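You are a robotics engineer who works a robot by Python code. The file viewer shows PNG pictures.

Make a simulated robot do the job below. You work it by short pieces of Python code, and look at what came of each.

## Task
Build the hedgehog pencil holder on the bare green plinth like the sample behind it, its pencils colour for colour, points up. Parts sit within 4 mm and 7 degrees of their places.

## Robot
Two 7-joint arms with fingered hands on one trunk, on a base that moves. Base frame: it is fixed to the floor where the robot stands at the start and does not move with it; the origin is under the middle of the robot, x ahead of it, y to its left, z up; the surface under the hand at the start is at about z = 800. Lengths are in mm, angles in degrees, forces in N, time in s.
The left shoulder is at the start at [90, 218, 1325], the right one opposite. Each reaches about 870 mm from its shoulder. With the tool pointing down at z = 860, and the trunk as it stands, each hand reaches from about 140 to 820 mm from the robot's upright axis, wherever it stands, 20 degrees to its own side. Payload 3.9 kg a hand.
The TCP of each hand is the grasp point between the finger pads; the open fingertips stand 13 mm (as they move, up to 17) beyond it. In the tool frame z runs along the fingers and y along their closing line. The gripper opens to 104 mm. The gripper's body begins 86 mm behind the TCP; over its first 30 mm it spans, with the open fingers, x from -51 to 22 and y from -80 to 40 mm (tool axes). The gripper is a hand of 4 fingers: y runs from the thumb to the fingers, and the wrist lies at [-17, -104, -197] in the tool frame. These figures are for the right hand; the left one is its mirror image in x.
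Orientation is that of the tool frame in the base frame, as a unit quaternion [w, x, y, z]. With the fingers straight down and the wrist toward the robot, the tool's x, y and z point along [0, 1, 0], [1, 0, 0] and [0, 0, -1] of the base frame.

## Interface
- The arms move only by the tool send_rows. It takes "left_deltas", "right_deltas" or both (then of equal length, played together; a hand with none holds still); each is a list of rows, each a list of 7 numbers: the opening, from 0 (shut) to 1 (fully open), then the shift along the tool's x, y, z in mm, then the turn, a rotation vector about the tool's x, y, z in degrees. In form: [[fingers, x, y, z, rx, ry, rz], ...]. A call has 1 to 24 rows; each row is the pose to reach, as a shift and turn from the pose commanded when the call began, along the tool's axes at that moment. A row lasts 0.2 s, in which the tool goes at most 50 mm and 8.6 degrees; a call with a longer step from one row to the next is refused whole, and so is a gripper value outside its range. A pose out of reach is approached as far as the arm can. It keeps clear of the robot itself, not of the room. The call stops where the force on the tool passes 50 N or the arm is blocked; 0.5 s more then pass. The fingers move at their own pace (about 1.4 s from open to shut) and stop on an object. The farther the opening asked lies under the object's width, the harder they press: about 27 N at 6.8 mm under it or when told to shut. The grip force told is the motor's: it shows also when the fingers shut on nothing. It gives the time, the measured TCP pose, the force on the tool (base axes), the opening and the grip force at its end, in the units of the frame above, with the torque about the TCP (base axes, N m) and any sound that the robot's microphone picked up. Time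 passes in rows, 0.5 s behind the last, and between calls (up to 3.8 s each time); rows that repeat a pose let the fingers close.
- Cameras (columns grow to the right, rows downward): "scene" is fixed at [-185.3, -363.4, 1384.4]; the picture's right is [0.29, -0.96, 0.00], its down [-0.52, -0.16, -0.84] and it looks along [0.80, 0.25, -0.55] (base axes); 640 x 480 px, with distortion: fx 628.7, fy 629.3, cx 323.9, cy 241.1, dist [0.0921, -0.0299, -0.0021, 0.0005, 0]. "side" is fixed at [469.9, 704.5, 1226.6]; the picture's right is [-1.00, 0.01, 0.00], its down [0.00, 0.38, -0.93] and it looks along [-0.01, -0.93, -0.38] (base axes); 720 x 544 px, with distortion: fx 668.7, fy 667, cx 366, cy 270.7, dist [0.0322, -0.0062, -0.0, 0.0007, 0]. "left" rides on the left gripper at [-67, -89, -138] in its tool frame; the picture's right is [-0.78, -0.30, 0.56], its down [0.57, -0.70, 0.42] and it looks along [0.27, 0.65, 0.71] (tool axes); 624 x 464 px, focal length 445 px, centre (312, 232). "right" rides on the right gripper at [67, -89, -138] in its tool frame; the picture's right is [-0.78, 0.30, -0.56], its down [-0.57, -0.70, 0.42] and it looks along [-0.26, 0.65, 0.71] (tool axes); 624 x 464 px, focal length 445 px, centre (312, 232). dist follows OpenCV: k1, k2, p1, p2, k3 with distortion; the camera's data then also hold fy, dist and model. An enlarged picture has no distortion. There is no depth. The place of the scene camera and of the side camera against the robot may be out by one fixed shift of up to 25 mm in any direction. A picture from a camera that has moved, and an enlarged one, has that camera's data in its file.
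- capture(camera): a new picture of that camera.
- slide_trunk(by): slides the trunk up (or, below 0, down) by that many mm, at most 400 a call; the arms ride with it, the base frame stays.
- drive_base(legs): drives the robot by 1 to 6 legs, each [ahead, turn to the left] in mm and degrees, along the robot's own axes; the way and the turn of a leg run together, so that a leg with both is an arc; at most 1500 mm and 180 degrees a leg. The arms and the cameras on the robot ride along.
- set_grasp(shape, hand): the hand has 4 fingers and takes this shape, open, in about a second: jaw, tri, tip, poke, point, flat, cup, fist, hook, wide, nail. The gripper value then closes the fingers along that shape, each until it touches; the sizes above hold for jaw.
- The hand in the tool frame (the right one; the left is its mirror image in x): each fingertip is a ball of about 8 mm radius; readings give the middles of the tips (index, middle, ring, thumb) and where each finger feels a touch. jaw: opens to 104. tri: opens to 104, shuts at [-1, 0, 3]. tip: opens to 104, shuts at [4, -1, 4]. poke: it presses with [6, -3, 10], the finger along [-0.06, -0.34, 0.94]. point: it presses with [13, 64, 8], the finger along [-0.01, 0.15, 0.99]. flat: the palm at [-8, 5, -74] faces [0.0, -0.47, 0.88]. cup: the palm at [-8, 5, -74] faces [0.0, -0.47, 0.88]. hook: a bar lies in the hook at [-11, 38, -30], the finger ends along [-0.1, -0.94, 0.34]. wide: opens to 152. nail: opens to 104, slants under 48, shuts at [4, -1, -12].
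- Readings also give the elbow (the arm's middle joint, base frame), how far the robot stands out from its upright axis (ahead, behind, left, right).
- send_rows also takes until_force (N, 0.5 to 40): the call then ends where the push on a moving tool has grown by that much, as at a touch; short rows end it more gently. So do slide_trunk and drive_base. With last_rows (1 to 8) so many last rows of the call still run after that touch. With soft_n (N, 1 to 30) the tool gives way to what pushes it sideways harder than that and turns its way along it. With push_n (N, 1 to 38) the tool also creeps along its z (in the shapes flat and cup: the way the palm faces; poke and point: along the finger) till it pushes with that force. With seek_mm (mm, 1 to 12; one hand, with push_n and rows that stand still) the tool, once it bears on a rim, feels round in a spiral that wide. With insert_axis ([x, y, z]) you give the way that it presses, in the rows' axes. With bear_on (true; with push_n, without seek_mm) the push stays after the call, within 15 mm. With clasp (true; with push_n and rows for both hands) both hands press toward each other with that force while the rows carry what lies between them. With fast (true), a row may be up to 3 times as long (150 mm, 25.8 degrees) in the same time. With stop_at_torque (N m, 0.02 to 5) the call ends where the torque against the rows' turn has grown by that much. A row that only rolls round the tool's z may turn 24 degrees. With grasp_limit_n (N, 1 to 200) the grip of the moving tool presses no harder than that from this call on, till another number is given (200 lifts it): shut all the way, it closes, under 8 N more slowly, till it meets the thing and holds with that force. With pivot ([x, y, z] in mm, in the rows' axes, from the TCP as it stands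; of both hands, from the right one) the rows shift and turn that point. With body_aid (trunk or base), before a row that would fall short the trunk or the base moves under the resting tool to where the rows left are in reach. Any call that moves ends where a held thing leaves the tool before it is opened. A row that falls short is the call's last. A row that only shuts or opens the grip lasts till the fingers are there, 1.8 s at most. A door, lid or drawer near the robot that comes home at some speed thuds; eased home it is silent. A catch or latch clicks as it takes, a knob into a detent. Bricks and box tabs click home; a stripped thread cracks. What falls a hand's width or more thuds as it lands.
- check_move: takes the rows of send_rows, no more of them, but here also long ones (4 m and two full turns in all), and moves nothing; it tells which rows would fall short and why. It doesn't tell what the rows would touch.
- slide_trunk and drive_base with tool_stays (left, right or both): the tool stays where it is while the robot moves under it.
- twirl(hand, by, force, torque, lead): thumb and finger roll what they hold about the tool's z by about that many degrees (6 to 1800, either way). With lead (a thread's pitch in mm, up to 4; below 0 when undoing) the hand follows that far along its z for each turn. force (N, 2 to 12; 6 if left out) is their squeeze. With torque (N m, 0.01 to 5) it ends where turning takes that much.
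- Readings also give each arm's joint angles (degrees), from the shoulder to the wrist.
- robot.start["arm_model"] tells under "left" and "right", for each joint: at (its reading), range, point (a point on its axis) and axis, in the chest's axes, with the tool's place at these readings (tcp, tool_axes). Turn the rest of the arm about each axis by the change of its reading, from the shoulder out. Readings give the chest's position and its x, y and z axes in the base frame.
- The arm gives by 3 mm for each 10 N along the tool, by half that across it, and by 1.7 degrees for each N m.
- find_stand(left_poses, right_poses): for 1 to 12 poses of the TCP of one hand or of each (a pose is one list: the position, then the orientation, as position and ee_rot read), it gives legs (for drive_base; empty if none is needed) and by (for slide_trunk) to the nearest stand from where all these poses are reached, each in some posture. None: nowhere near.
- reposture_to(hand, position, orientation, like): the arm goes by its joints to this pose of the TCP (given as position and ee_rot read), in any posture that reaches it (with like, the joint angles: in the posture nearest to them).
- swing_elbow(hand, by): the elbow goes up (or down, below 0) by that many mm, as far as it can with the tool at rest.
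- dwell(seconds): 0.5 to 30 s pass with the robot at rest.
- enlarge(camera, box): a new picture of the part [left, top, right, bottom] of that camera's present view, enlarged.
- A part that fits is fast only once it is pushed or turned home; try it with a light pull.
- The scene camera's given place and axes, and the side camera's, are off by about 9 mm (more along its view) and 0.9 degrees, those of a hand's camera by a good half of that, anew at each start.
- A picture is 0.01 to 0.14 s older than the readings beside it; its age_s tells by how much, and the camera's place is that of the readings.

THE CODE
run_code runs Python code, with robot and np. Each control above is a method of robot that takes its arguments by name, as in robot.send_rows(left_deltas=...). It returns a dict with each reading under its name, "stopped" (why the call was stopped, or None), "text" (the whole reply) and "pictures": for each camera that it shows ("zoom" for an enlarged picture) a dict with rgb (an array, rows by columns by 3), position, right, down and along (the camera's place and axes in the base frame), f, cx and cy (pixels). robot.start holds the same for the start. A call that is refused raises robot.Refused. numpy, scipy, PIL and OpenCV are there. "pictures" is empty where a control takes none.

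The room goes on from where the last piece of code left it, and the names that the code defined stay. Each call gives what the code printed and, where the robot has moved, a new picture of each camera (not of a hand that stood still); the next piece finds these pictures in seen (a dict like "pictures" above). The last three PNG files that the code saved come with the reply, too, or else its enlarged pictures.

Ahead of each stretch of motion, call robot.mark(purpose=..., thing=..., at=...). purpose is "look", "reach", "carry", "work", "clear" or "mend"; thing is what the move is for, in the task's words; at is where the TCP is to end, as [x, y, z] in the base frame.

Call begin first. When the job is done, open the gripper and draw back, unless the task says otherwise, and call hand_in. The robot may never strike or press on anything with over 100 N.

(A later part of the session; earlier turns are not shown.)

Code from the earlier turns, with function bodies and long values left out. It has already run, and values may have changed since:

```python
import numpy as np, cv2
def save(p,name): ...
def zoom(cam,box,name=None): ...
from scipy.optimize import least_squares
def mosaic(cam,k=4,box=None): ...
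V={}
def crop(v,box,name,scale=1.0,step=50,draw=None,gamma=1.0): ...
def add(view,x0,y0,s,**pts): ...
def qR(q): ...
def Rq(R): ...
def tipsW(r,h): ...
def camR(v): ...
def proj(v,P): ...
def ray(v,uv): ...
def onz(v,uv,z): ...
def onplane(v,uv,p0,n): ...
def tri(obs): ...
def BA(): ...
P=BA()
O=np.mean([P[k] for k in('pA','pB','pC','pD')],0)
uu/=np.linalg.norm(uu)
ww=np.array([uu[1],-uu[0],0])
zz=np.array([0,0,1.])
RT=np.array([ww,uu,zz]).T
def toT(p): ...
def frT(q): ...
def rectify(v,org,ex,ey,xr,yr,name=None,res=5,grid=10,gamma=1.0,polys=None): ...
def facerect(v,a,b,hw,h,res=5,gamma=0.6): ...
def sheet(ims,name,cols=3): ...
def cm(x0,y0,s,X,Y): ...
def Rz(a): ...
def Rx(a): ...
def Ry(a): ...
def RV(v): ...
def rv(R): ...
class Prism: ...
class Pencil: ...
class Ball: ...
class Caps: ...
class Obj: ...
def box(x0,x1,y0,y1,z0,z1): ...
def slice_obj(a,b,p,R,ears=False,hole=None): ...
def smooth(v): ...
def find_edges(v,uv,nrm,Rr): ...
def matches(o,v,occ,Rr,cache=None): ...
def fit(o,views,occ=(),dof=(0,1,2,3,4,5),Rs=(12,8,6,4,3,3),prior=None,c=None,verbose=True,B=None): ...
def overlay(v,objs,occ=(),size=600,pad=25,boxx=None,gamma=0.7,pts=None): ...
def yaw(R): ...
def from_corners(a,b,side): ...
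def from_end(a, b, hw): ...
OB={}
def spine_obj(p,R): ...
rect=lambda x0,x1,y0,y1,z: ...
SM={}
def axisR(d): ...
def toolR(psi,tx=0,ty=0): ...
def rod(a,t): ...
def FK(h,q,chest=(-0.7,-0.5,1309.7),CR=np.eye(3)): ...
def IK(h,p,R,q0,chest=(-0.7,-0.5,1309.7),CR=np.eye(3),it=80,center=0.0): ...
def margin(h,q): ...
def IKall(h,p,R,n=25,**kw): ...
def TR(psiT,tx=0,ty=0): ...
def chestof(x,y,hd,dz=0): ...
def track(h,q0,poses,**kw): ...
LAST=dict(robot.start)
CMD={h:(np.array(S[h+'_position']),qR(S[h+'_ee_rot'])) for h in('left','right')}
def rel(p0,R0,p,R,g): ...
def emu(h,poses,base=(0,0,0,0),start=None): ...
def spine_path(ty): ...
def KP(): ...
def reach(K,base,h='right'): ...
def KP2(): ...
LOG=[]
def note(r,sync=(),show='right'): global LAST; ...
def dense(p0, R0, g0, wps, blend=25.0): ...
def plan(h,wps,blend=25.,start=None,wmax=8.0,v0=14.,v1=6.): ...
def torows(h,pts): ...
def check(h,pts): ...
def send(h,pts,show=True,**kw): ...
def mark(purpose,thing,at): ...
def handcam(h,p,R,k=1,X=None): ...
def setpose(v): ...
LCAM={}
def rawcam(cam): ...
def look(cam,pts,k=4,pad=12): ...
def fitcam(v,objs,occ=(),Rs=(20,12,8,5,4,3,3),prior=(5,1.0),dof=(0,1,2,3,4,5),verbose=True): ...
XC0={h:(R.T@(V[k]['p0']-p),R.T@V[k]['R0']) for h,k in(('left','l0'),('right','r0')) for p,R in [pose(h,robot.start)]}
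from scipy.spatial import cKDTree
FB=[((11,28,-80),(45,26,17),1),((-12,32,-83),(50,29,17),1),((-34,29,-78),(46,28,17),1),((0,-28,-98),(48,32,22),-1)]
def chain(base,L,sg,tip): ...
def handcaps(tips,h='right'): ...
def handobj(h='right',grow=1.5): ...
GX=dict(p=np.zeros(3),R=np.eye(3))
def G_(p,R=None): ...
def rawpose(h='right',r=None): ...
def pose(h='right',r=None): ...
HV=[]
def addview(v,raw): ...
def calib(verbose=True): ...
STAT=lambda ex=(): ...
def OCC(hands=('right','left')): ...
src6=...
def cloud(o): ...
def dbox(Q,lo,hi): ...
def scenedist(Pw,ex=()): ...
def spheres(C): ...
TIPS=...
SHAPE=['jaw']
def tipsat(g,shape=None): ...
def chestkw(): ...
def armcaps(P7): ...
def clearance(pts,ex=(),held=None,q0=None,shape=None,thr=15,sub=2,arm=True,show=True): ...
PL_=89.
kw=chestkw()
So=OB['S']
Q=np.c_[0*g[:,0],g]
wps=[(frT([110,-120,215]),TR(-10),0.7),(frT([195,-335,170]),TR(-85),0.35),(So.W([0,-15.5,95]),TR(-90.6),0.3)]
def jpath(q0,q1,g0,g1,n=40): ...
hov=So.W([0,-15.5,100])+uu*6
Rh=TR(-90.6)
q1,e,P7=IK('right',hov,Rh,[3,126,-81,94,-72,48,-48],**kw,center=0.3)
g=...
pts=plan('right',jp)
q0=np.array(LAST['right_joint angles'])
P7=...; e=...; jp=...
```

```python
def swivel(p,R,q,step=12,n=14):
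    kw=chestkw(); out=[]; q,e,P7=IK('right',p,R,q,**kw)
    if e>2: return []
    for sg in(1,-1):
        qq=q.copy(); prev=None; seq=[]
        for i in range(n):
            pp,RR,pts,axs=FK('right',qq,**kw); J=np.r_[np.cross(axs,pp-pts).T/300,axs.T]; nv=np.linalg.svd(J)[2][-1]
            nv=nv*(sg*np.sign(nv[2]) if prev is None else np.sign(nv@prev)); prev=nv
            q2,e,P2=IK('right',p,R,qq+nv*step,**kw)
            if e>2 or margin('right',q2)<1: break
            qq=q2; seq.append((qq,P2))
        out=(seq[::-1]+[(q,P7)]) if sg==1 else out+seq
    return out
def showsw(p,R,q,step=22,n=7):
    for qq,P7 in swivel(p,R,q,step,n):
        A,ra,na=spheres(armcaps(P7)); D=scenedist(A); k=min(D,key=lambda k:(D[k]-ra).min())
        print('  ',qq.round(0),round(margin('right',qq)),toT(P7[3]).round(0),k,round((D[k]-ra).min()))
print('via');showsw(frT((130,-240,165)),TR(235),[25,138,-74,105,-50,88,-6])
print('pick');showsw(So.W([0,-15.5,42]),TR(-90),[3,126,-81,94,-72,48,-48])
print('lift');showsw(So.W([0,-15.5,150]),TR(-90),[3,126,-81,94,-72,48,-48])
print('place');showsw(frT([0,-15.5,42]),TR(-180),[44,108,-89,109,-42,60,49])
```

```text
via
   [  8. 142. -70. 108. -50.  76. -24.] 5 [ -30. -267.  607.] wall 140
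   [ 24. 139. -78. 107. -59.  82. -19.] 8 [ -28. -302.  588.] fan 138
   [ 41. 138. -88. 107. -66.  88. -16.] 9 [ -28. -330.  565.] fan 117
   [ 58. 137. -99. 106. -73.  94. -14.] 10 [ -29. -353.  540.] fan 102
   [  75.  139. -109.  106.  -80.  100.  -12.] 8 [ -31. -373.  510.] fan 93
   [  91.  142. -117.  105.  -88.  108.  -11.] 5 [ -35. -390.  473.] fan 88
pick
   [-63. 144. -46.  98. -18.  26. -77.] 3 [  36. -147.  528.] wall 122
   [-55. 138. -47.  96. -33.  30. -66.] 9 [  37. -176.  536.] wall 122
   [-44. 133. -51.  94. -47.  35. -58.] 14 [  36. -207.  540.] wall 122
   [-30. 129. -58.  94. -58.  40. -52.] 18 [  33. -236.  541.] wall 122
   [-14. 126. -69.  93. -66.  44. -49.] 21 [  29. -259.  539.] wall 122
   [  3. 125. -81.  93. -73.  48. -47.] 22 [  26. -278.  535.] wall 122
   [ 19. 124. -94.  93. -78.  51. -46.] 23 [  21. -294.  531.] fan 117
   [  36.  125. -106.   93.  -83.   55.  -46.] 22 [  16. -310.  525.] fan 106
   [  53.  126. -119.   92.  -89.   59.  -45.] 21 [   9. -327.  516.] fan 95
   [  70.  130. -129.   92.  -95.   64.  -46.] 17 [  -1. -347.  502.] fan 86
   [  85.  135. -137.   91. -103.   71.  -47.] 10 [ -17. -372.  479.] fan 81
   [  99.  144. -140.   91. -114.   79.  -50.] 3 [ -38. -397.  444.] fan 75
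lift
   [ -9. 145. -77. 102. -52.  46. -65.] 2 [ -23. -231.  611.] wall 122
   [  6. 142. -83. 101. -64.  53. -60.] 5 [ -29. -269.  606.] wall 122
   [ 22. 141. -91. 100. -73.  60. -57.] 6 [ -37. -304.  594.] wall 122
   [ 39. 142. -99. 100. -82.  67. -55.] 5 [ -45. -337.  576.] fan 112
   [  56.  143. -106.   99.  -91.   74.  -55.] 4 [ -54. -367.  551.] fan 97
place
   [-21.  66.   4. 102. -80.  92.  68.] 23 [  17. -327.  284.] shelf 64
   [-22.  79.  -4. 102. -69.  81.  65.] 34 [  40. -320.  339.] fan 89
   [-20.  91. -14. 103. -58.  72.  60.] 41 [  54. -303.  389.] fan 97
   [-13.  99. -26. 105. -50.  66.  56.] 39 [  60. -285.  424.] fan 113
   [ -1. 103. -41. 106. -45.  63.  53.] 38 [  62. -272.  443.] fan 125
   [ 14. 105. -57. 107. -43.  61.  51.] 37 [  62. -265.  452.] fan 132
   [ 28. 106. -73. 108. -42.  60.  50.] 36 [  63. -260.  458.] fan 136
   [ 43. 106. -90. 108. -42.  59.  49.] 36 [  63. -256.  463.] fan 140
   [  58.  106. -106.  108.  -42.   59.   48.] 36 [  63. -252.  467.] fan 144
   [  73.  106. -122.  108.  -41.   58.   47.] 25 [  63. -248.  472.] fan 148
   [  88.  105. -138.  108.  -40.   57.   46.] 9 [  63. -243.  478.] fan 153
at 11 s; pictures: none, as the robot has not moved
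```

```python
pv,Rv=frT((160,-285,150)),TR(252)
qa,e,P7=IK('right',pv,Rv,[30,138,-88,104,-70,72,-35],**kw); print(qa.round(0),e,toT(P7[3]))
jp=jpath(q0,qa,1,1,20); clearance(jp,shape='jaw',thr=70,arm=False)
def invG(p,R): return O+GX['R'].T@(np.asarray(p)-O-GX['p']),GX['R'].T@R
def repost(p,R,like):
    pp,RR=invG(p,R); r=robot.reposture_to(hand='right',position=[float(x) for x in pp],orientation=[float(x) for x in Rq(RR)],like=[float(x) for x in like]); note(r,sync=('right',)); return r
mark('reach','spine',So.W([0,-15.5,42]))
r=robot.set_grasp(shape='tri',hand='right'); note(r); SHAPE[0]='tri'; print(r['right_fingertips'])
r=repost(pv,Rv,qa)
```

```text
[ 29. 139. -86. 106. -71.  76. -34.] 0.00248330108135123 [ -32.33 -313.43  583.38]
clear: [(31.0, 'SM_np_', 't2', 13), (34.0, 'SM_nb', 't2', 12), (41.1, 'SM_ng', 't2', 11), (54.1, 'SM_ny', 't2', 10), (62.5, 'L1', 'i2', 16), (68.1, 'G', 'i2', 12)] 
t 12.2 stop: None | T [ 69.2 107.9 201.4] F [-0.6  0.8  0.4] open 103.8 grip 0.2 q [  6. 146. -42. 138.  29.  -3. 101.] elbT [ -45. -249.  626.]
[[11.8, 58.9, 2.7], [-11.4, 59.6, 4.4], [-30.2, -8.2, -47.9], [0.3, -60.2, 0.8]]
t 15.2 stop: None | T [ 160.1 -285.4  150.1] F [-0.4 -0.5 -0.6] open 103.7 grip 0.0 q [ 28. 140. -85. 106. -70.  75. -35.] elbT [ -32. -310.  585.]
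at 15 s; pictures: scene, right, side
```

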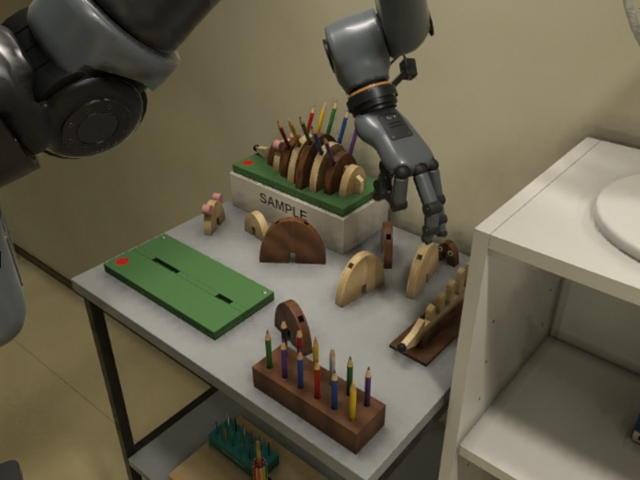

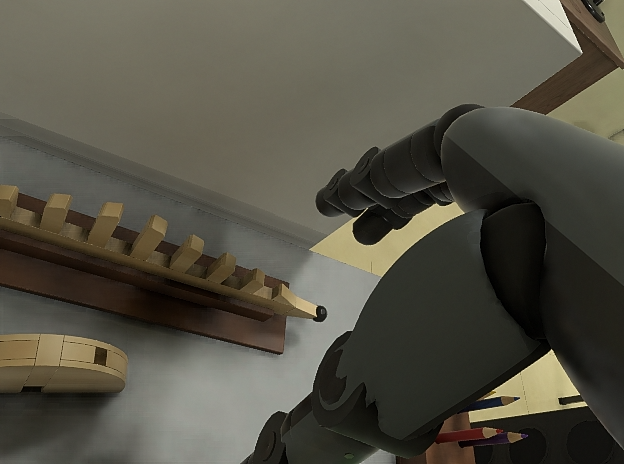

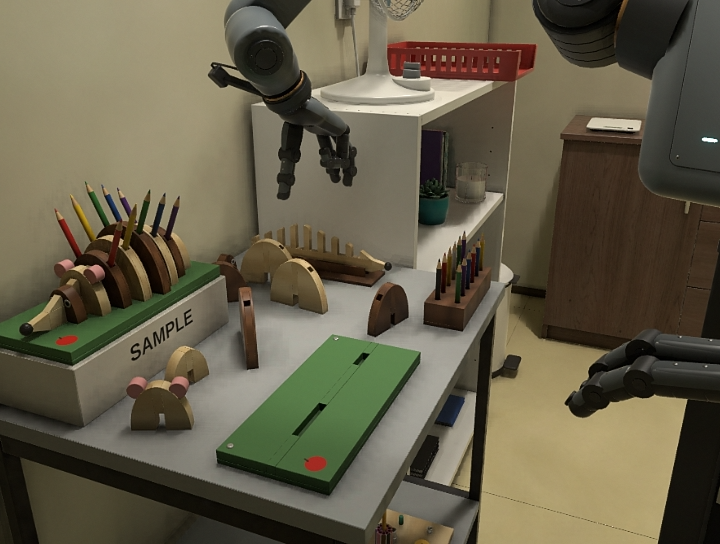

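```python
cr_=[-30.2,-8.2,-47.9]; cm_=[-11,-8,-48]
TIPS['tri']=(np.array([[12,59,3],[-11,60,4],cr_,[0,-60,1.]]),np.array([[7,8,4],[-11,8,4],cr_,[0,-9,3.]]))
TIPS['tip']=(np.array([[12,59,3],cm_,cr_,[0,-60,1.]]),np.array([[7,8,4],cm_,cr_,[0,-9,3.]]))
print(np.round(chain(*FB[2],cr_)))
V['r2']=setpose(mosaic('right',3,[0,130,624,464]))
pens=[OB[k] for k in OB if k[0] in 'nf' and k[1:].isdigit()]
fitcam(V['r2'],[OB['S'],OB['L2']]+pens,OCC(),Rs=(12,8,6,4,3,3)); addview(V['r2'],rawpose()); calib()
setpose(V['r2'])
p_old=So.p.copy(); fit(So,['scene','side','r0','r2','l1'],OCC(()),dof=(0,1,2,5),Rs=(5,4,3,3)); print(toT(So.p),yaw(RT.T@So.R))
overlay('r2',[So,OB['L2']]+pens,OCC(),1300).save('a.png')
```

```text
[[-34.  29. -78.]
 [-28.  28. -32.]
 [-28.  -1. -32.]
 [-30.  -8. -48.]]
cam right inl 776/1474 dp [ 0.59 -0.5  -0.16] dR [-0.05  0.03 -0.  ]
G [-0.23  0.26 -0.01 -0.29 -0.27  0.05] +- [0.25 0.3  0.28 0.35 0.5  0.43]
Xr [-1.84  2.89  1.16  0.95  2.69  0.23] +- [0.36 0.39 0.4  0.66 0.65 0.67]
Xl [ 3.72  8.34  2.48 -2.69 -2.61 -4.71]
[[-0.52 -0.59  0.16  1.01  0.77 -0.7 ]
 [ 0.61  0.15 -0.12  0.31 -0.02  0.18]
 [-0.45  0.14 -0.13 -0.32  0.19 -0.28]
 [ 0.04  1.25 -0.14 -0.16 -1.13  0.68]
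 [ 0.04 -0.07 -0.03 -0.12  0.03 -0.01]]
tips [[3.0, 2.0], [0.0, -1.0], [-1.0, -4.0], [-4.0, -1.0], [-3.0, -3.0], [-1.0, 6.0], [-1.0, 1.0], [4.0, 3.0], [-0.0, 1.0]]
fit inliers ['343/500', '608/778', '504/845', '451/823', '520/695']
[ 195.23 -354.99   -0.18] 89.40233460704826
at 15 s; pictures: a.png
```

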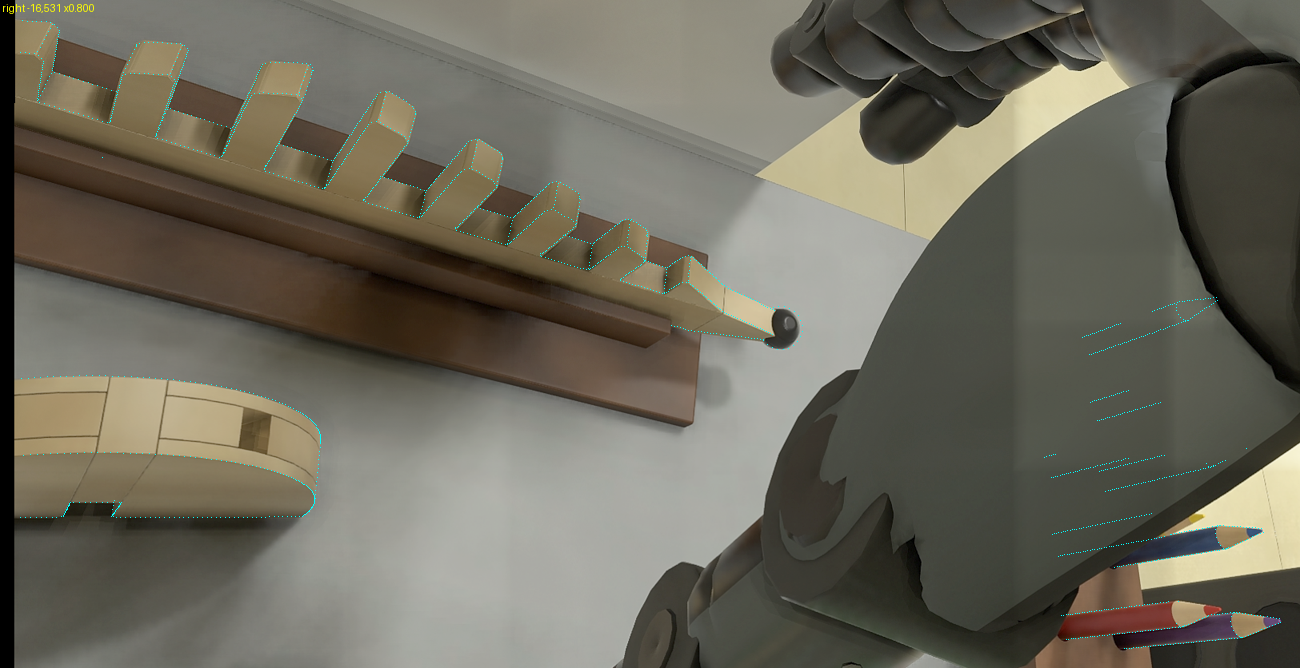

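```python
src1=open('lib1.py').read().replace("X=Pw[:,None]+d[:,None]*ts[None,:,None]","X=Pw[:,None]+d[:,None]*ts[None,:,None]\n        if v.get('cam') in('left','right'): X=np.concatenate([X,v['p']-d[:,None]*np.arange(45,190,4.)[None,:,None]],1) if np.linalg.norm(v['p']-Pw,axis=1).min()>280 else X")
ns={}; exec("import numpy as np, cv2\nfrom scipy.spatial.transform import Rotation as Rot\n"+src1,globals(),ns) if False else None
import re,textwrap
m=re.search(r"    def samples\(s,v.*?return Q\[~hid\],T\[~hid\]\n",src1,re.S); exec(textwrap.dedent(m.group(0))); Obj.samples=samples
open('lib1.py','w').write(src1)
Rg=TR(yaw(RT.T@So.R)-180); pg=So.W([0,-15.5,42])-Rg@[-1.5,0,3.5]
pts=plan('right',[(pg+zz*50,Rg,0.27),(pg,Rg,0.25,22)]); print(len(pts),check('right',pts)); qg=clearance(pts,thr=30)
rel_p,rel_R=Rg.T@(So.p-pg),Rg.T@So.R
def tcp_for(po,Ro,rp,rR): R=Ro@rR.T; return po-R@rp,R
ph,Rh=tcp_for(O+zz*17,RT,rel_p,rel_R)
wps=[(pg+zz*40,Rg,0.,25),(pg+zz*88+uu*25-ww*15,Rg@Rz(3),0.),(frT([90,-170,140]),TR(-135),0.),(ph+zz*45,Rh,0.),(ph,Rh,0.,22)]
pts2=plan('right',wps,start=(pg,Rg)); print(len(pts2),check('right',pts[1::3]+[pts[-1]]+pts2)); clearance(pts2[3:],held=('S',rel_p,rel_R),q0=qg,thr=40)
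```

```text
7 every row is in reach
clear: [(9.2, 'S', 'i2', 6), (26.9, 'shelf', 'm0', 4)] margin 8 q [ 25. 125. -98.  93. -79.  53. -46.] elbT [  18. -299.  530.]
17 every row is in reach
clear: [(6.8, 'PL', 'HELD', 13), (22.5, 'table', 'HELD', 13), (26.2, 'L2', 'HELD', 2), (26.7, 'L1', 'HELD', 5)] margin 9 q [ 32. 110. -76. 111. -41.  61.  50.] elbT [  57. -265.  474.]
at 15 s; pictures: scene, side
```

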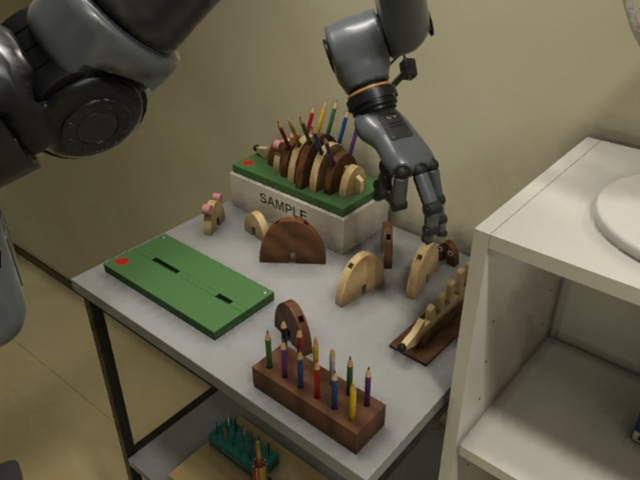

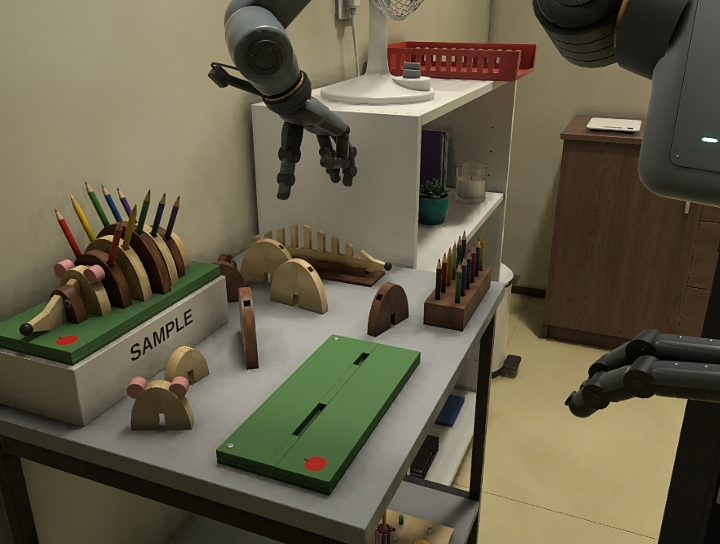

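```python
pts=plan('right',[(pg+zz*50,Rg,0.25,30),(pg,Rg,0.22,18)])
pts=[(p,R,max(0.22,1-0.2*(i+1))) for i,(p,R,g) in enumerate(pts)]
r=send('right',pts); print(r['right_fingertips'])
print(So.L(G_(tipsW(r,'right')[0])),So.L(G_(tipsW(r,'right')[1])),So.L(G_(tipsW(r,'right')[3])))
```

```text
t 17.1 stop: None | T [ 212.4 -355.2   45.7] F [-0.   0.9  0. ] open 22.4 grip 0.1 q [ 23. 125. -96.  94. -79.  53. -46.] elbT [  19. -300.  530.]
    right joints allow a turn about the tool's z of : [270.0, -230.0]
   err [0.21 0.   0.43] [-0.26  0.03  0.09]
[[8.2, 15.4, 2.7], [-11.0, 17.2, 2.8], [-30.1, -7.1, -55.2], [0.8, -15.1, 2.2]]
[-15.4  -25.43  43.29] [-17.23  -6.24  43.21] [ 15.09 -17.99  43.66]
at 17 s; pictures: scene, right, side
```

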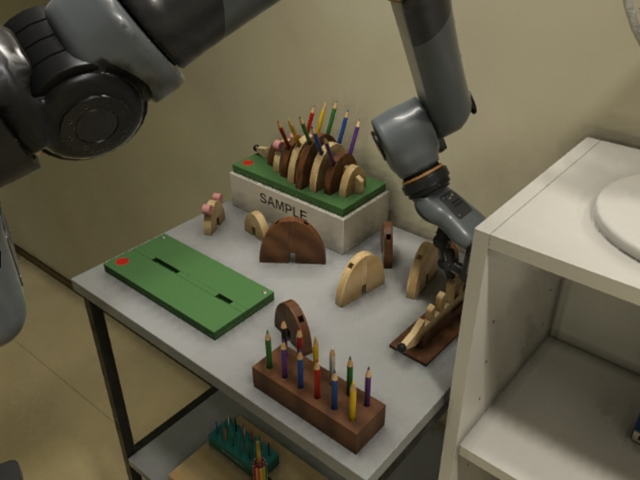

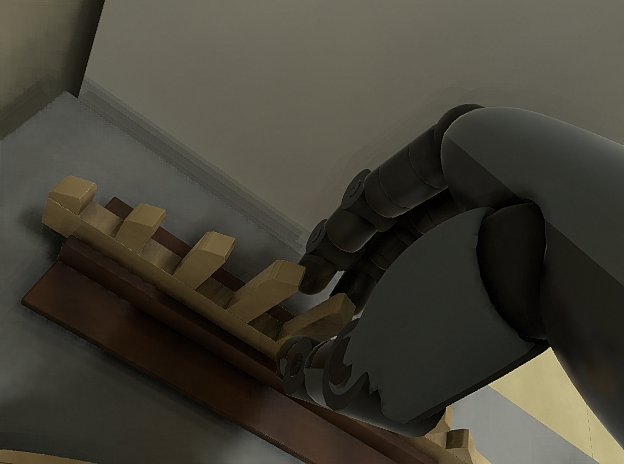

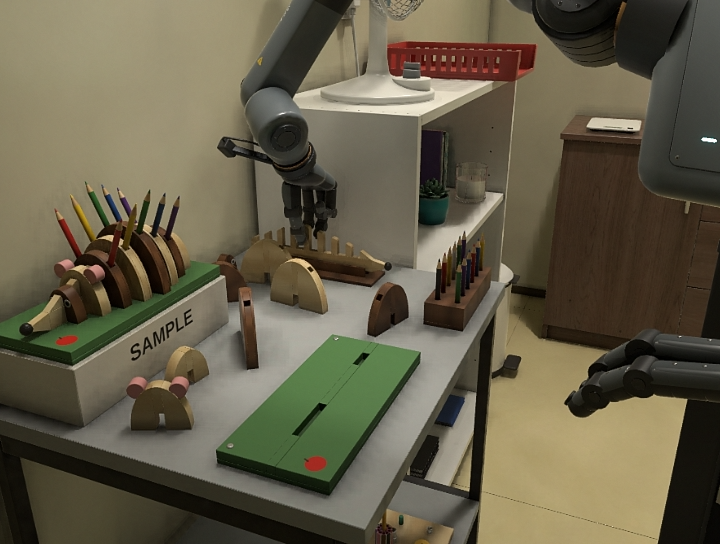

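```python
def tipsV(h='right'): return np.array([G_(t) for t in tipsW(LAST,h)])
def balls(r=8): return Obj([Ball(t,r) for t in np.array(LAST['right_fingertips'])[[0,1,3]]],*pose())
V['r3']=setpose(mosaic('right',2))
fitcam(V['r3'],[So],OCC(),Rs=(8,6,4,3,3)); addview(V['r3'],rawpose()); calib()
tv=tipsV()
vs=look('side',tv[[0,1,3]],6); vl=look('left',tv[[0,1,3]],6)
bb=balls()
ims=[overlay('r3',[So,bb],[],650,boxx=[400,400,850,850],gamma=0.5,pts=tv[[0,1,3]])]
for v in(vs,vl):
    c=proj(v,pg); ims.append(overlay(v,[bb],[],650,boxx=[c[0]-170,c[1]-220,c[0]+170,c[1]+120],gamma=0.5,pts=tv[[0,1,3]]))
sheet(ims,'a.png',3)
```

```text
cam right inl 334/567 dp [-0.39 -0.84 -1.75] dR [-0.18  0.04  0.01]
G [-0.43  0.13  0.01 -0.31  0.02 -0.2 ] +- [0.26 0.29 0.28 0.34 0.47 0.43]
Xr [-1.92  2.99  1.45  0.61  2.71 -0.06] +- [0.33 0.39 0.39 0.62 0.59 0.61]
Xl [ 3.76  8.25  2.56 -2.93 -2.45 -4.87]
[[-0.51 -0.5   0.25  1.09  0.73 -0.71]
 [ 0.72  0.19 -0.08  0.19 -0.09  0.29]
 [-0.5   0.1  -0.18 -0.16  0.13 -0.28]
 [-0.06  1.3   0.06 -0.41 -1.26  0.61]
 [ 0.49  0.2   0.14  0.16 -0.33 -0.09]
 [-0.44 -0.58 -1.09 -0.62  0.15  0.15]]
tips [[3.0, 2.0], [1.0, -1.0], [-0.0, -4.0], [-3.0, -1.0], [-3.0, -3.0], [-1.0, 6.0], [-0.0, 1.0], [4.0, 3.0], [1.0, 1.0]]
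at 17 s; pictures: a.png
```

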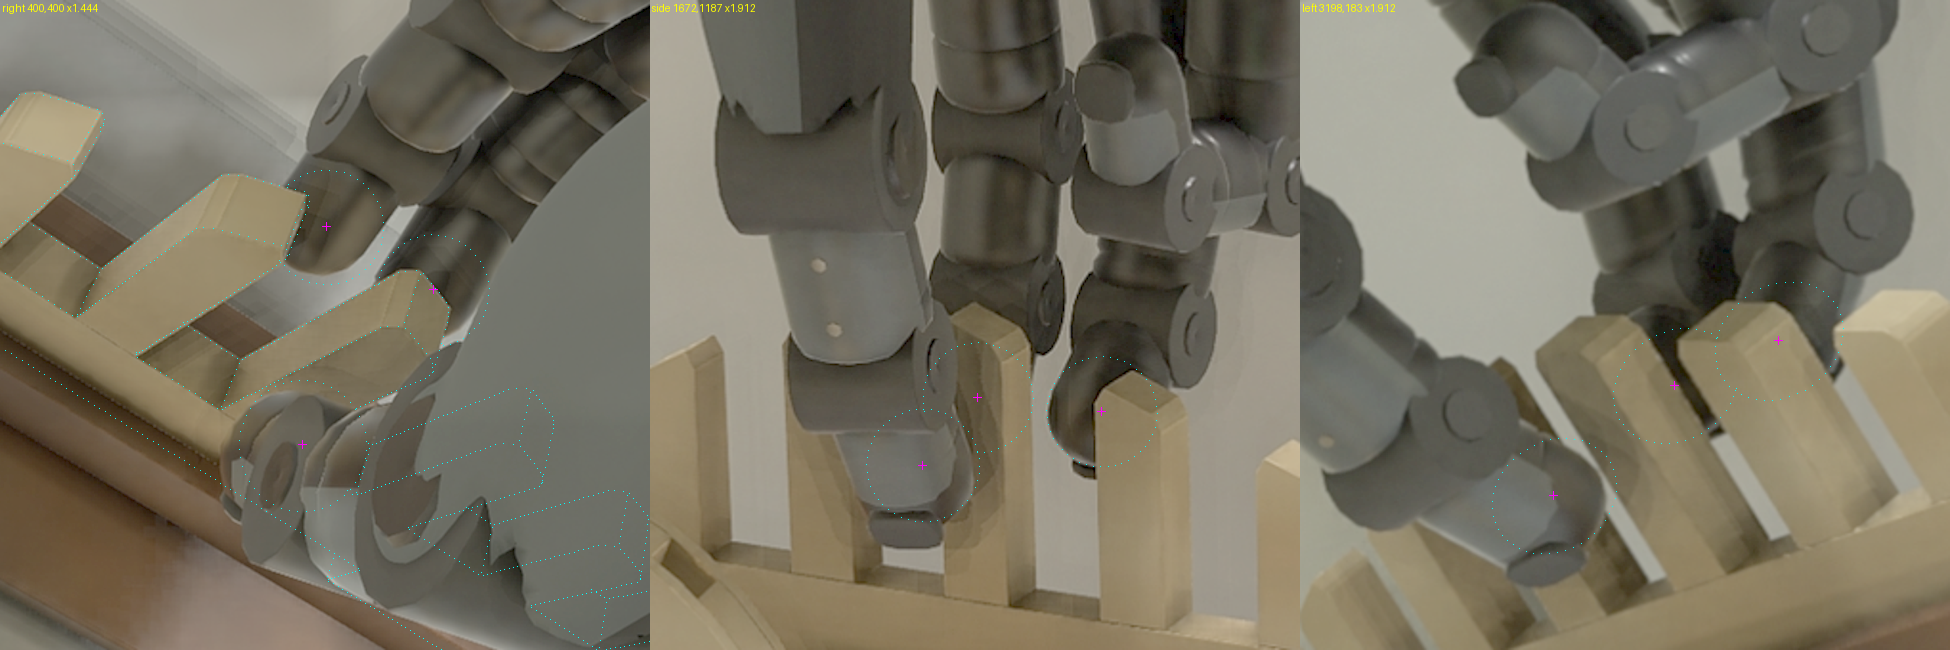

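```python
def grip(g,n=1,**kw):
    p,R=pose(); r=send('right',[(p,R,g)]*n,**kw); print('   tips',r['right_fingertips']); return r
r=grip(0.0,2,grasp_limit_n=14)
print(r['text'])
```

```text
t 18.6 stop: None | T [ 212.1 -355.4   45.5] F [ 0.7 -0.  -0.6] open 4.3 grip 14.1 q [ 23. 125. -96.  94. -79.  53. -46.] elbT [  19. -300.  530.]
    left_mean force : [-0.02, 0.15, 0.18]
    right_mean force : [0.05, 0.1, -0.1]
    right_touch : [[2.5, 4.1, 4.4], [-7.8, 4.0, 2.7], None, [-0.2, -4.9, 1.3]]
    right joints allow a turn about the tool's z of : [270.0, -230.0]
   err [-0.04  0.09 -0.2 ] [0. 0. 0.]
   tips [[6.8, 7.0, 4.4], [-10.8, 8.4, 3.6], [-29.4, -7.2, -59.0], [0.5, -10.7, 1.9]]
t: 18.6
left_position: [309.2, 374.2, 965.8]
left_ee_rot: [0.298, 0.865, 0.382, 0.132]
left_wrist_force: [-0.2, 0.1, -1.1]
left_mean force: [-0.02, 0.15, 0.18]
left_wrist_torque: [0.01, 0.01, 0.01]
left_opening: 103.5
left_gripper_force: 0.0
left_shape: jaw
left_fingertips: [[-11.6, 59.0, 2.7], [11.9, 59.6, 3.8], [34.7, 60.3, -0.6], [0.0, -59.3, 1.1]]
left_joint angles: [96.9, 73.4, -119.5, 118.6, -145.7, -34.6, -136.6]
left_elbow: [-61.0, 576.4, 1304.7]
right_position: [583.5, -344.0, 861.3]
right_ee_rot: [0.002, 0.979, -0.202, -0.001]
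right_wrist_force: [0.6, -0.3, -0.6]
right_mean force: [0.05, 0.1, -0.1]
right_wrist_torque: [-0.03, 0.0, -0.01]
right_opening: 4.3
right_gripper_force: 14.1
right_shape: tri
right_fingertips: [[6.8, 7.0, 4.4], [-10.8, 8.4, 3.6], [-29.4, -7.2, -59.0], [0.5, -10.7, 1.9]]
right_touch: [[2.5, 4.1, 4.4], [-7.8, 4.0, 2.7], -, [-0.2, -4.9, 1.3]]
right_joint angles: [23.1, 125.1, -96.1, 93.7, -79.2, 52.8, -46.1]
right_elbow: [426.0, -217.7, 1346.4]
right joints allow a turn about the tool's z of: [270.0, -230.0]
trunk travel left (down, up): [-662.0, 278.0]
robot x, y, heading: [50.4, 77.0, 45.1]
stands out: [497.0, 239.0, 510.0, 724.0]
chest position: [51.8, 83.9, 1209.4]
chest axes: [[0.7027, 0.7114, 0.0], [-0.7114, 0.7027, 0.0002], [0.0002, -0.0001, 1.0]]
at 19 s; pictures: scene, right, side
```

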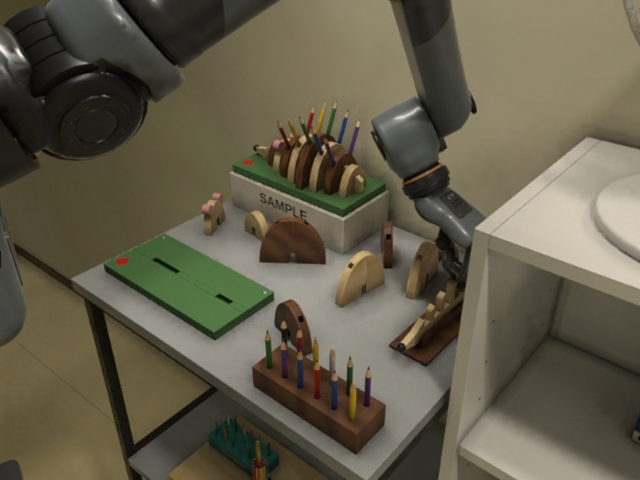

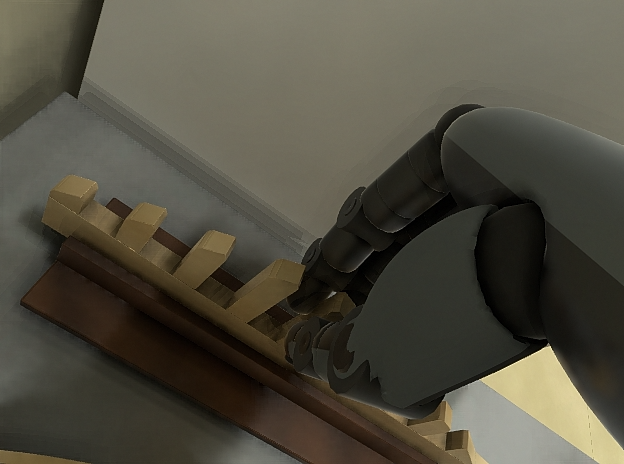

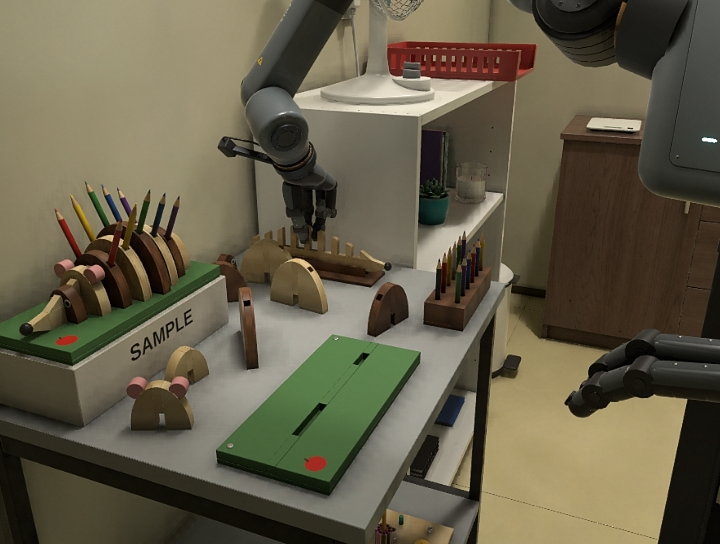

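```python
pg,Rg=pose(); rel_p,rel_R=Rg.T@(So.p-pg),Rg.T@So.R
ph,Rh=tcp_for(O+zz*22,RT,rel_p,rel_R)
wps=[(pg+zz*40,Rg,0.,16),(pg+zz*88+uu*25-ww*15,Rg@Rz(3),0.,35),(frT([90,-170,140]),TR(-135),0.,40),(ph+zz*45,Rh,0.,40),(ph,Rh,0.,18)]
pts=plan('right',wps,v0=6,wmax=7); print(len(pts),check('right',pts)); clearance(pts[4:],held=('S',rel_p,rel_R),thr=40)
mark('carry','spine',ph-zz*22)
r=send('right',pts); print(r.get('right_touch'))
```

```text
22 every row is in reach
clear: [(11.8, 'PL', 'HELD', 17), (25.8, 'L2', 'HELD', 3), (27.0, 'L1', 'HELD', 7), (27.5, 'table', 'HELD', 17)] margin 9 q [ 30. 110. -73. 111. -41.  62.  50.] elbT [  56. -266.  476.]
t 23.4 stop: None | T [ -0.6 -18.1  65.5] F [-0.4  0.2 -0.6] open 2.4 grip 14.5 q [ 28. 110. -72. 111. -41.  62.  50.] elbT [  58. -266.  474.]
    right_touch : [[2.5, 3.4, 3.3], [-9.5, 2.7, 4.2], None, [-1.5, -4.4, 1.6]]
    right joints allow a turn about the tool's z of : [100.0, -170.0]
   err [-0.44 -1.22 -2.19] [ 0.01  0.06 -0.03]
[[2.5, 3.4, 3.3], [-9.5, 2.7, 4.2], None, [-1.5, -4.4, 1.6]]
at 23 s; pictures: scene, right, side
```

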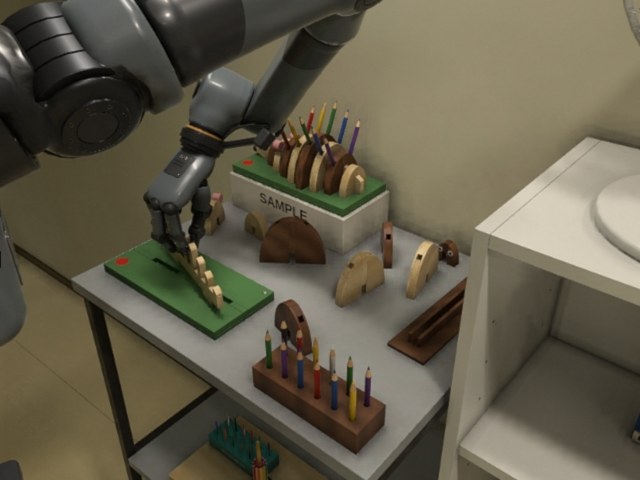

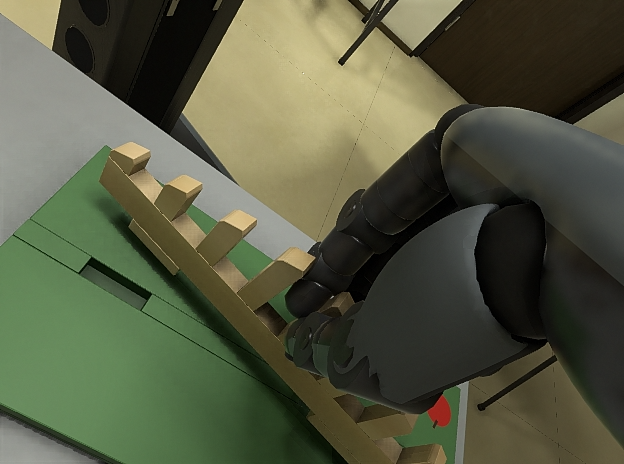

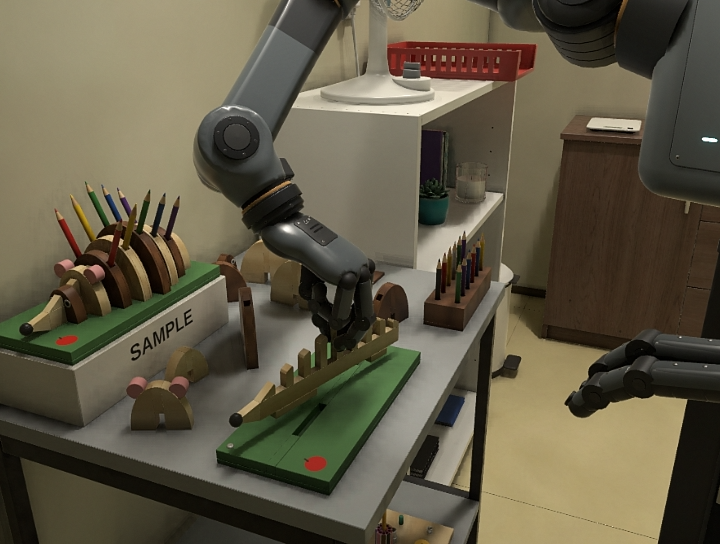

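```python
def views(pts,k=(4,4,4,2),cams=('scene','side','left','right'),pad=12):
    out={}
    for c,kk in zip(('scene','side','left','right'),k):
        if c in cams: out[c]=look(c,pts,kk,pad)
    return out
p,R=pose(); So.p=p+R@rel_p; So.R=R@rel_R
reg=[frT([w,u,z]) for w in(-60,60) for u in(-135,135) for z in(-10,80)]
W_=views(reg)
nose=tri([('side',(236*4+1.5,420*4+1.5))]+[(W_['right'],(0,0))][:0]+[('scene',(150*4,228*4))]) 
crop(W_['side'],[880,1200,1700,1800],'a.png',1.2,100)
crop(W_['left'],[1450,400,2496,1330],'b.png',1.0,100,gamma=0.7)
```

```text
at 23 s; pictures: a.png, b.png
```

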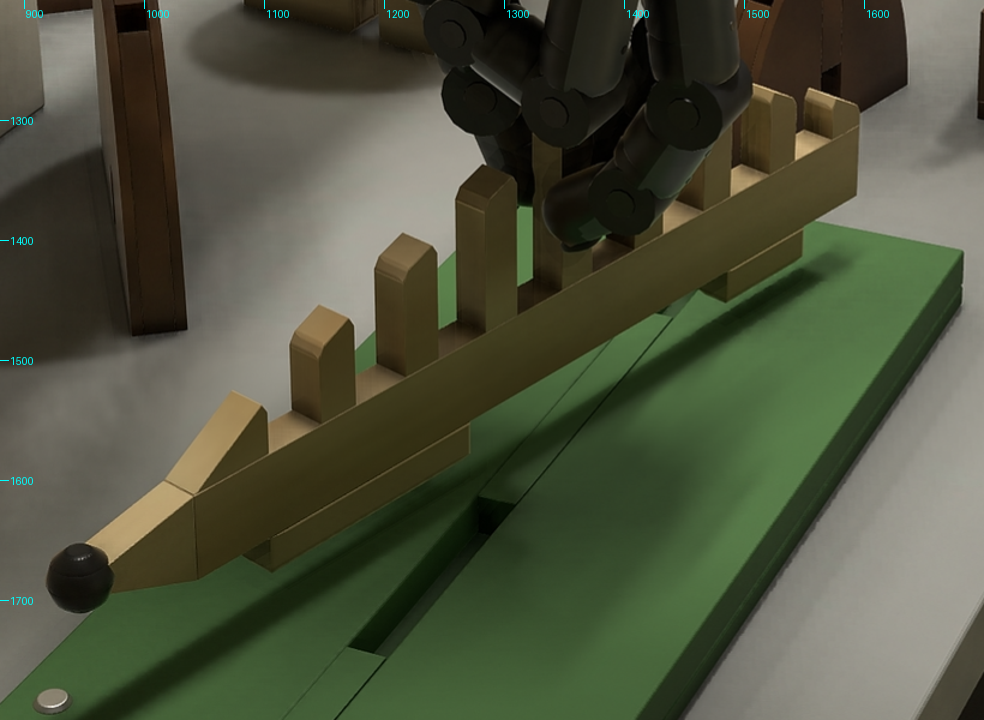

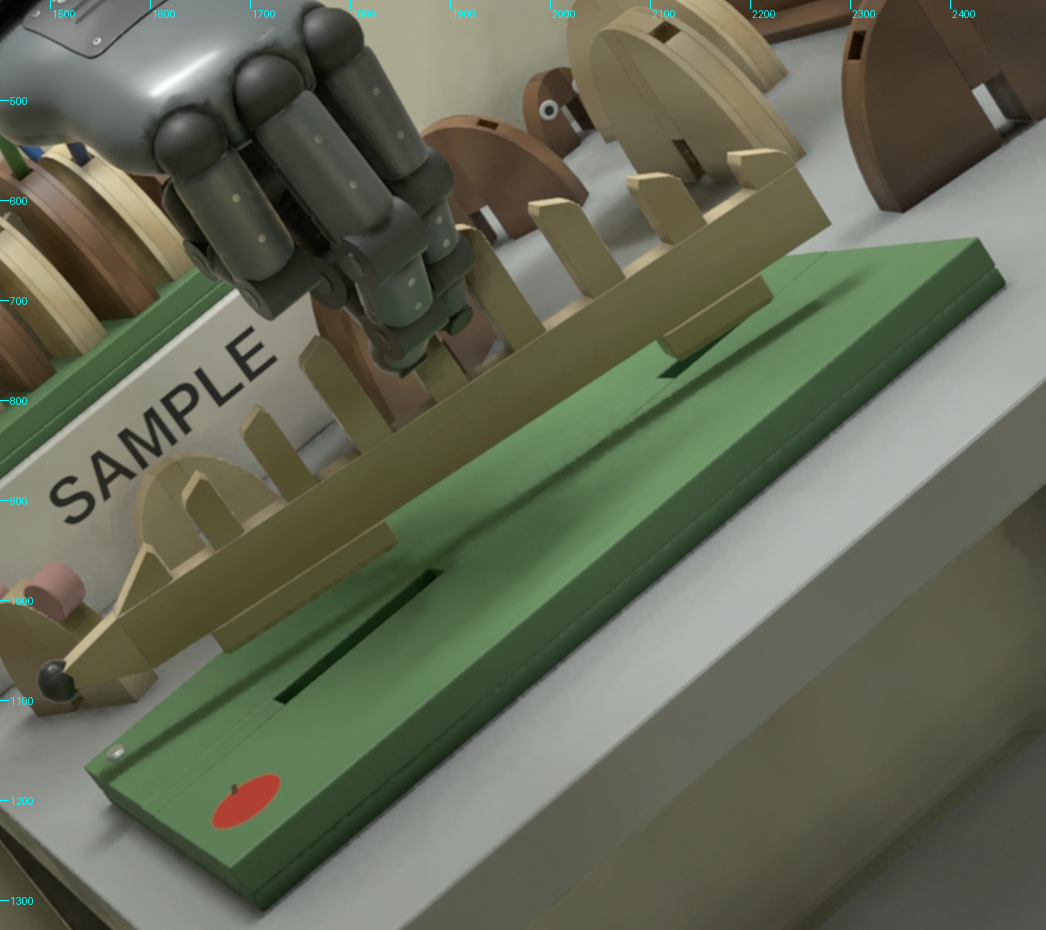

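```python
def pnp(o,corr,prior=(50,30)):
    p0,R0=o.p.copy(),o.R.copy()
    def res(x):
        o.p=p0+x[:3]; o.R=RV(x[3:])@R0
        return np.r_[np.concatenate([proj(v,o.W(q))-np.array(uv) for v,q,uv in corr]),x[:3]/prior[0],x[3:]/prior[1]]
    s=least_squares(res,np.zeros(6)); print('pnp res',np.abs(res(s.x)[:-6]).max().round(1))
def showpose(o,n=''): print(n,'T',toT(o.p).round(2),'rot',rv(RT.T@o.R).round(2))
def refit_left(v,ex=()):
    fitcam(v,[o for o in STAT(ex)],OCC(),Rs=(6,4,3,3),prior=(0.5,0.2)); LCAM.update(tcp=pose('left'),p=v['p'].copy(),R=v['R'].copy())
sd,lf=W_['side'],W_['left']; c_=lambda X,Y:cm(880,1200,1.2,X,Y); d_=lambda X,Y:cm(1450,400,1,X,Y)
pnp(So,[(sd,(0,127,12.3),c_(80,578)),(sd,(-4.25,-121.3,0),c_(857,196)),(sd,(-4.25,100.3,0),c_(198,579)),(sd,(-4.25,100.3,20),c_(193,494)),(lf,(0,127,12.3),d_(58,681)),(lf,(-4.25,-121.3,0),d_(831,223)),(lf,(-4.25,-121.3,20),d_(794,166))])
showpose(So)
refit_left(lf,('S',))
rt=W_['right']; fitcam(rt,[OB['PL']],OCC(),Rs=(8,6,4,3,3),prior=(0.5,0.15))
fit(So,W_.values(),OCC(),Rs=(8,6,4,3,3,3)); showpose(So)
for v,x,y,sx in [(sd,273,571,1),(sd,470,453,1),(sd,727,301,1),(sd,803,260,1)]: print(So.L(onplane(v,c_(x,y),So.W([-4.25,0,0]),So.R[:,0])))
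for x,y in [(230,654),(399,542),(679,360),(773,297)]: print(So.L(onplane(lf,d_(x,y),So.W([-4.25,0,0]),So.R[:,0])))
sheet([overlay(v,[So,OB['PL']],OCC(),900) for v in (sd,rt)],'a.png',2)
```

```text
pnp res 1.2
 T [ 3.02  1.14 20.4 ] rot [  0.67   0.14 -16.89]
cam left inl 3069/4453 dp [-0.23 -0.13  0.54] dR [0.02 0.03 0.02]
cam right inl 199/227 dp [-1.39  3.55  1.53] dR [-0.32 -0.22  0.03]
fit inliers ['318/483', '478/817', '591/988', '362/666']
 T [ 3.43  1.82 20.62] rot [  0.64  -0.84 -16.81]
[-4.25 79.21 -8.79]
[-4.25 19.55 -8.49]
[ -4.25 -70.87  -8.57]
[  -4.25 -100.94   -9.74]
[-4.25 79.   -9.39]
[-4.25 20.14 -8.84]
[ -4.25 -70.8   -8.86]
[  -4.25 -100.05   -8.4 ]
at 23 s; pictures: a.png
```

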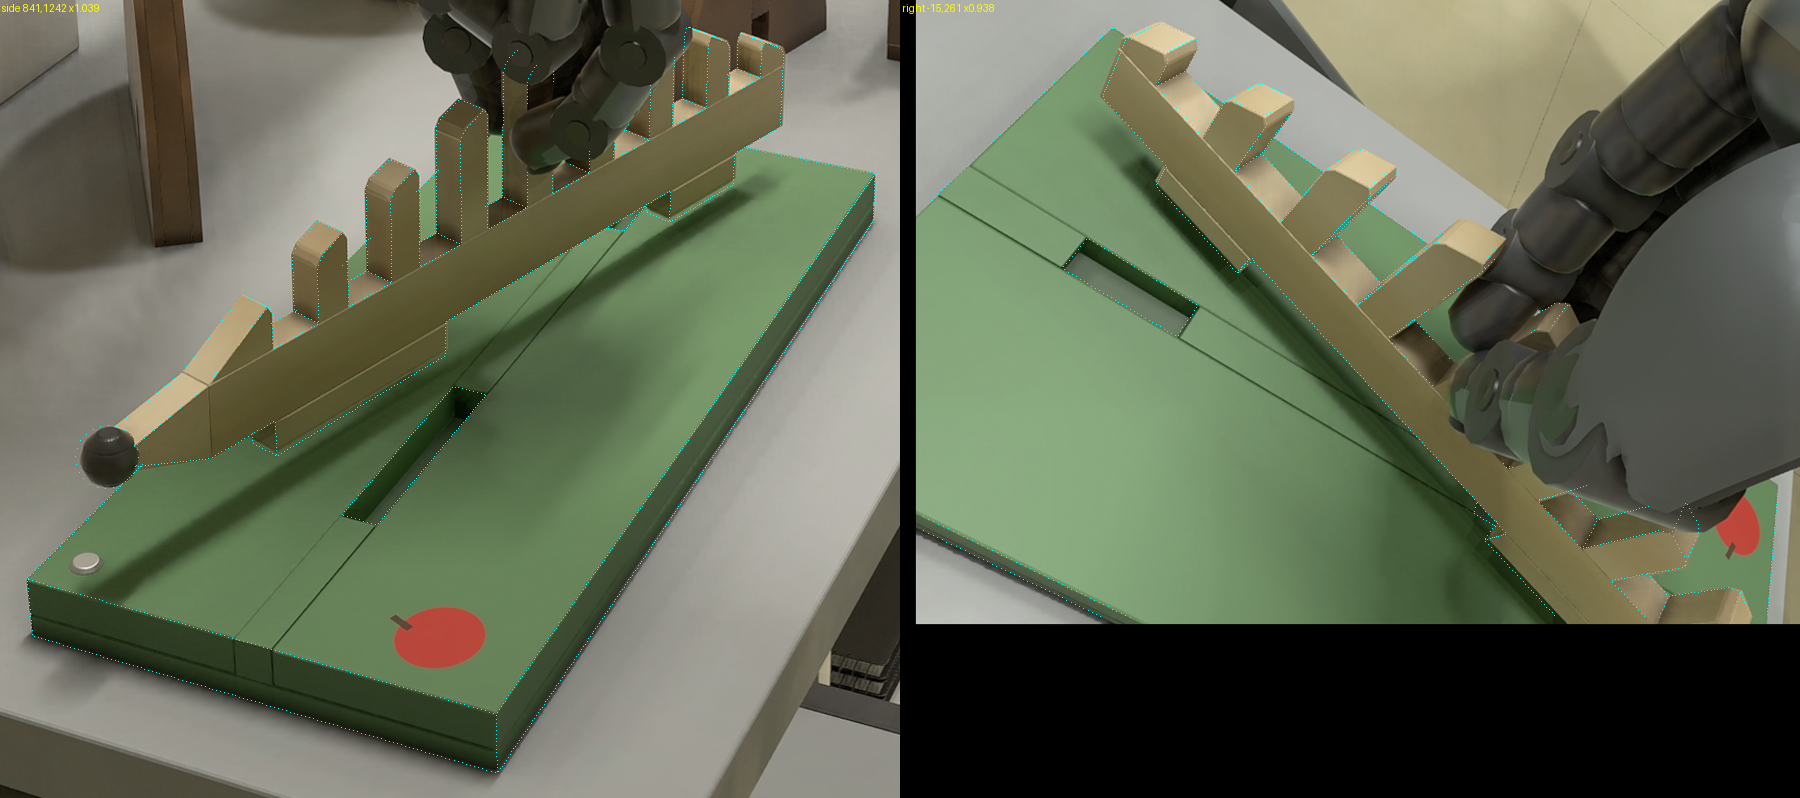

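```python
def rawfrompic(pic,h='right'):
    Rc=camR(pic); R=Rc@XC0[h][1].T; return np.array(pic['position'])-R@XC0[h][0],R
for nm,v,rw in [('r2',V['r2'],HV[4]['raw']),('r3',V['r3'],HV[5]['raw']),('now',rt,rawpose())]:
    p,R=rawfrompic(v); print(nm,((p-rw[0])@RT).round(2),(rv(R@rw[1].T)@RT).round(2))
print(XC0['right'],LAST['chest position'])
```

```text
r2 [-1.16 -1.7   1.46] [-0.09  0.07  0.1 ]
r3 [-1.74 -3.2   1.92] [-0.14 -0.07  0.01]
now [-2.42  1.47  2.19] [-0.04  0.1  -0.03]
(array([  67.8,  -91.3, -136. ]), array([[-0.78, -0.57, -0.26],
       [ 0.3 , -0.7 ,  0.65],
       [-0.56,  0.42,  0.71]])) [51.8, 84.1, 1209.7]
at 23 s; pictures: none, as the robot has not moved
```

```python
for nm,v,rw in [('r0',V['r0'],rawpose('right',robot.start)),('r1',V['r1'],HV[3]['raw']),('r2',V['r2'],HV[4]['raw']),('r3',V['r3'],HV[5]['raw']),('now',rt,rawpose()),('seen',seen.get('right',rt),rawpose())]:
    p,R=rw; print(nm,(R.T@(np.array(v['position'])-p)).round(2),rv(R.T@camR(v)@XC0['right'][1].T).round(2),np.array(v['position']))
for nm,v,rw in [('l0',V['l0'],rawpose('left',robot.start)),('l1',V['l1'],HV[2]['raw']),('now',lf,rawpose('left'))]:
    p,R=rw; print(nm,(R.T@(np.array(v['position'])-p)).round(2),np.array(v['position']),p)
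for l in LOG: print(l['t'],l['left_position'],l['right_position'],l['chest position'])
```

```text
r0 [  67.8  -91.3 -136. ] [0. 0. 0.] [ 356.  -306.7 1254. ]
r1 [  66.46  -89.66 -137.12] [ 0.12 -0.05 -0.11] [ 520.3  120.8 1155.8]
r2 [  67.16  -89.7  -137.24] [-0.11 -0.04 -0.1 ] [ 672.1 -236.6 1103. ]
r3 [  65.9   -88.42 -137.76] [-0.14  0.07 -0.01] [ 679.4 -288.5  998.8]
now [  66.28  -89.07 -138.06] [-0.1   0.04  0.03] [ 575.1  -46.8 1018.9]
seen [  66.28  -89.07 -138.06] [-0.1   0.04  0.03] [ 575.1  -46.8 1018.9]
l0 [ -66.9   -90.8  -139.07] [ 529.8  -50.8 1268.7] [ 620.4   16.3 1129.6]
l1 [ -69.31  -90.46 -136.85] [ 146.5  428.5 1018.9] [308.2 375.  966.9]
now [ -68.3   -88.98 -139.12] [ 148.1  428.8 1020.5] [309.3 374.4 965.8]
4.2 [387.3, 21.4, 1065.9] [447.3, -374.4, 1118.0] [0.9, -0.2, 1308.8]
9.5 [309.4, 373.6, 1065.8] [631.8, 138.0, 1117.4] [51.2, 83.2, 1309.4]
11.3 [308.2, 375.0, 966.9] [630.7, 138.1, 1018.8] [50.5, 83.0, 1210.8]
12.2 [308.7, 375.1, 966.5] [631.1, 137.9, 1017.3] [51.0, 83.1, 1210.8]
15.2 [309.3, 374.4, 965.7] [562.3, -259.8, 965.9] [51.8, 84.2, 1209.4]
17.1 [309.4, 374.3, 965.8] [583.5, -344.1, 861.5] [51.9, 84.0, 1209.4]
18.6 [309.2, 374.2, 965.8] [583.5, -344.0, 861.3] [51.8, 83.9, 1209.4]
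23.4 [309.3, 374.4, 965.8] [517.9, 49.3, 881.5] [51.8, 84.1, 1209.7]
at 23 s; pictures: none, as the robot has not moved
```

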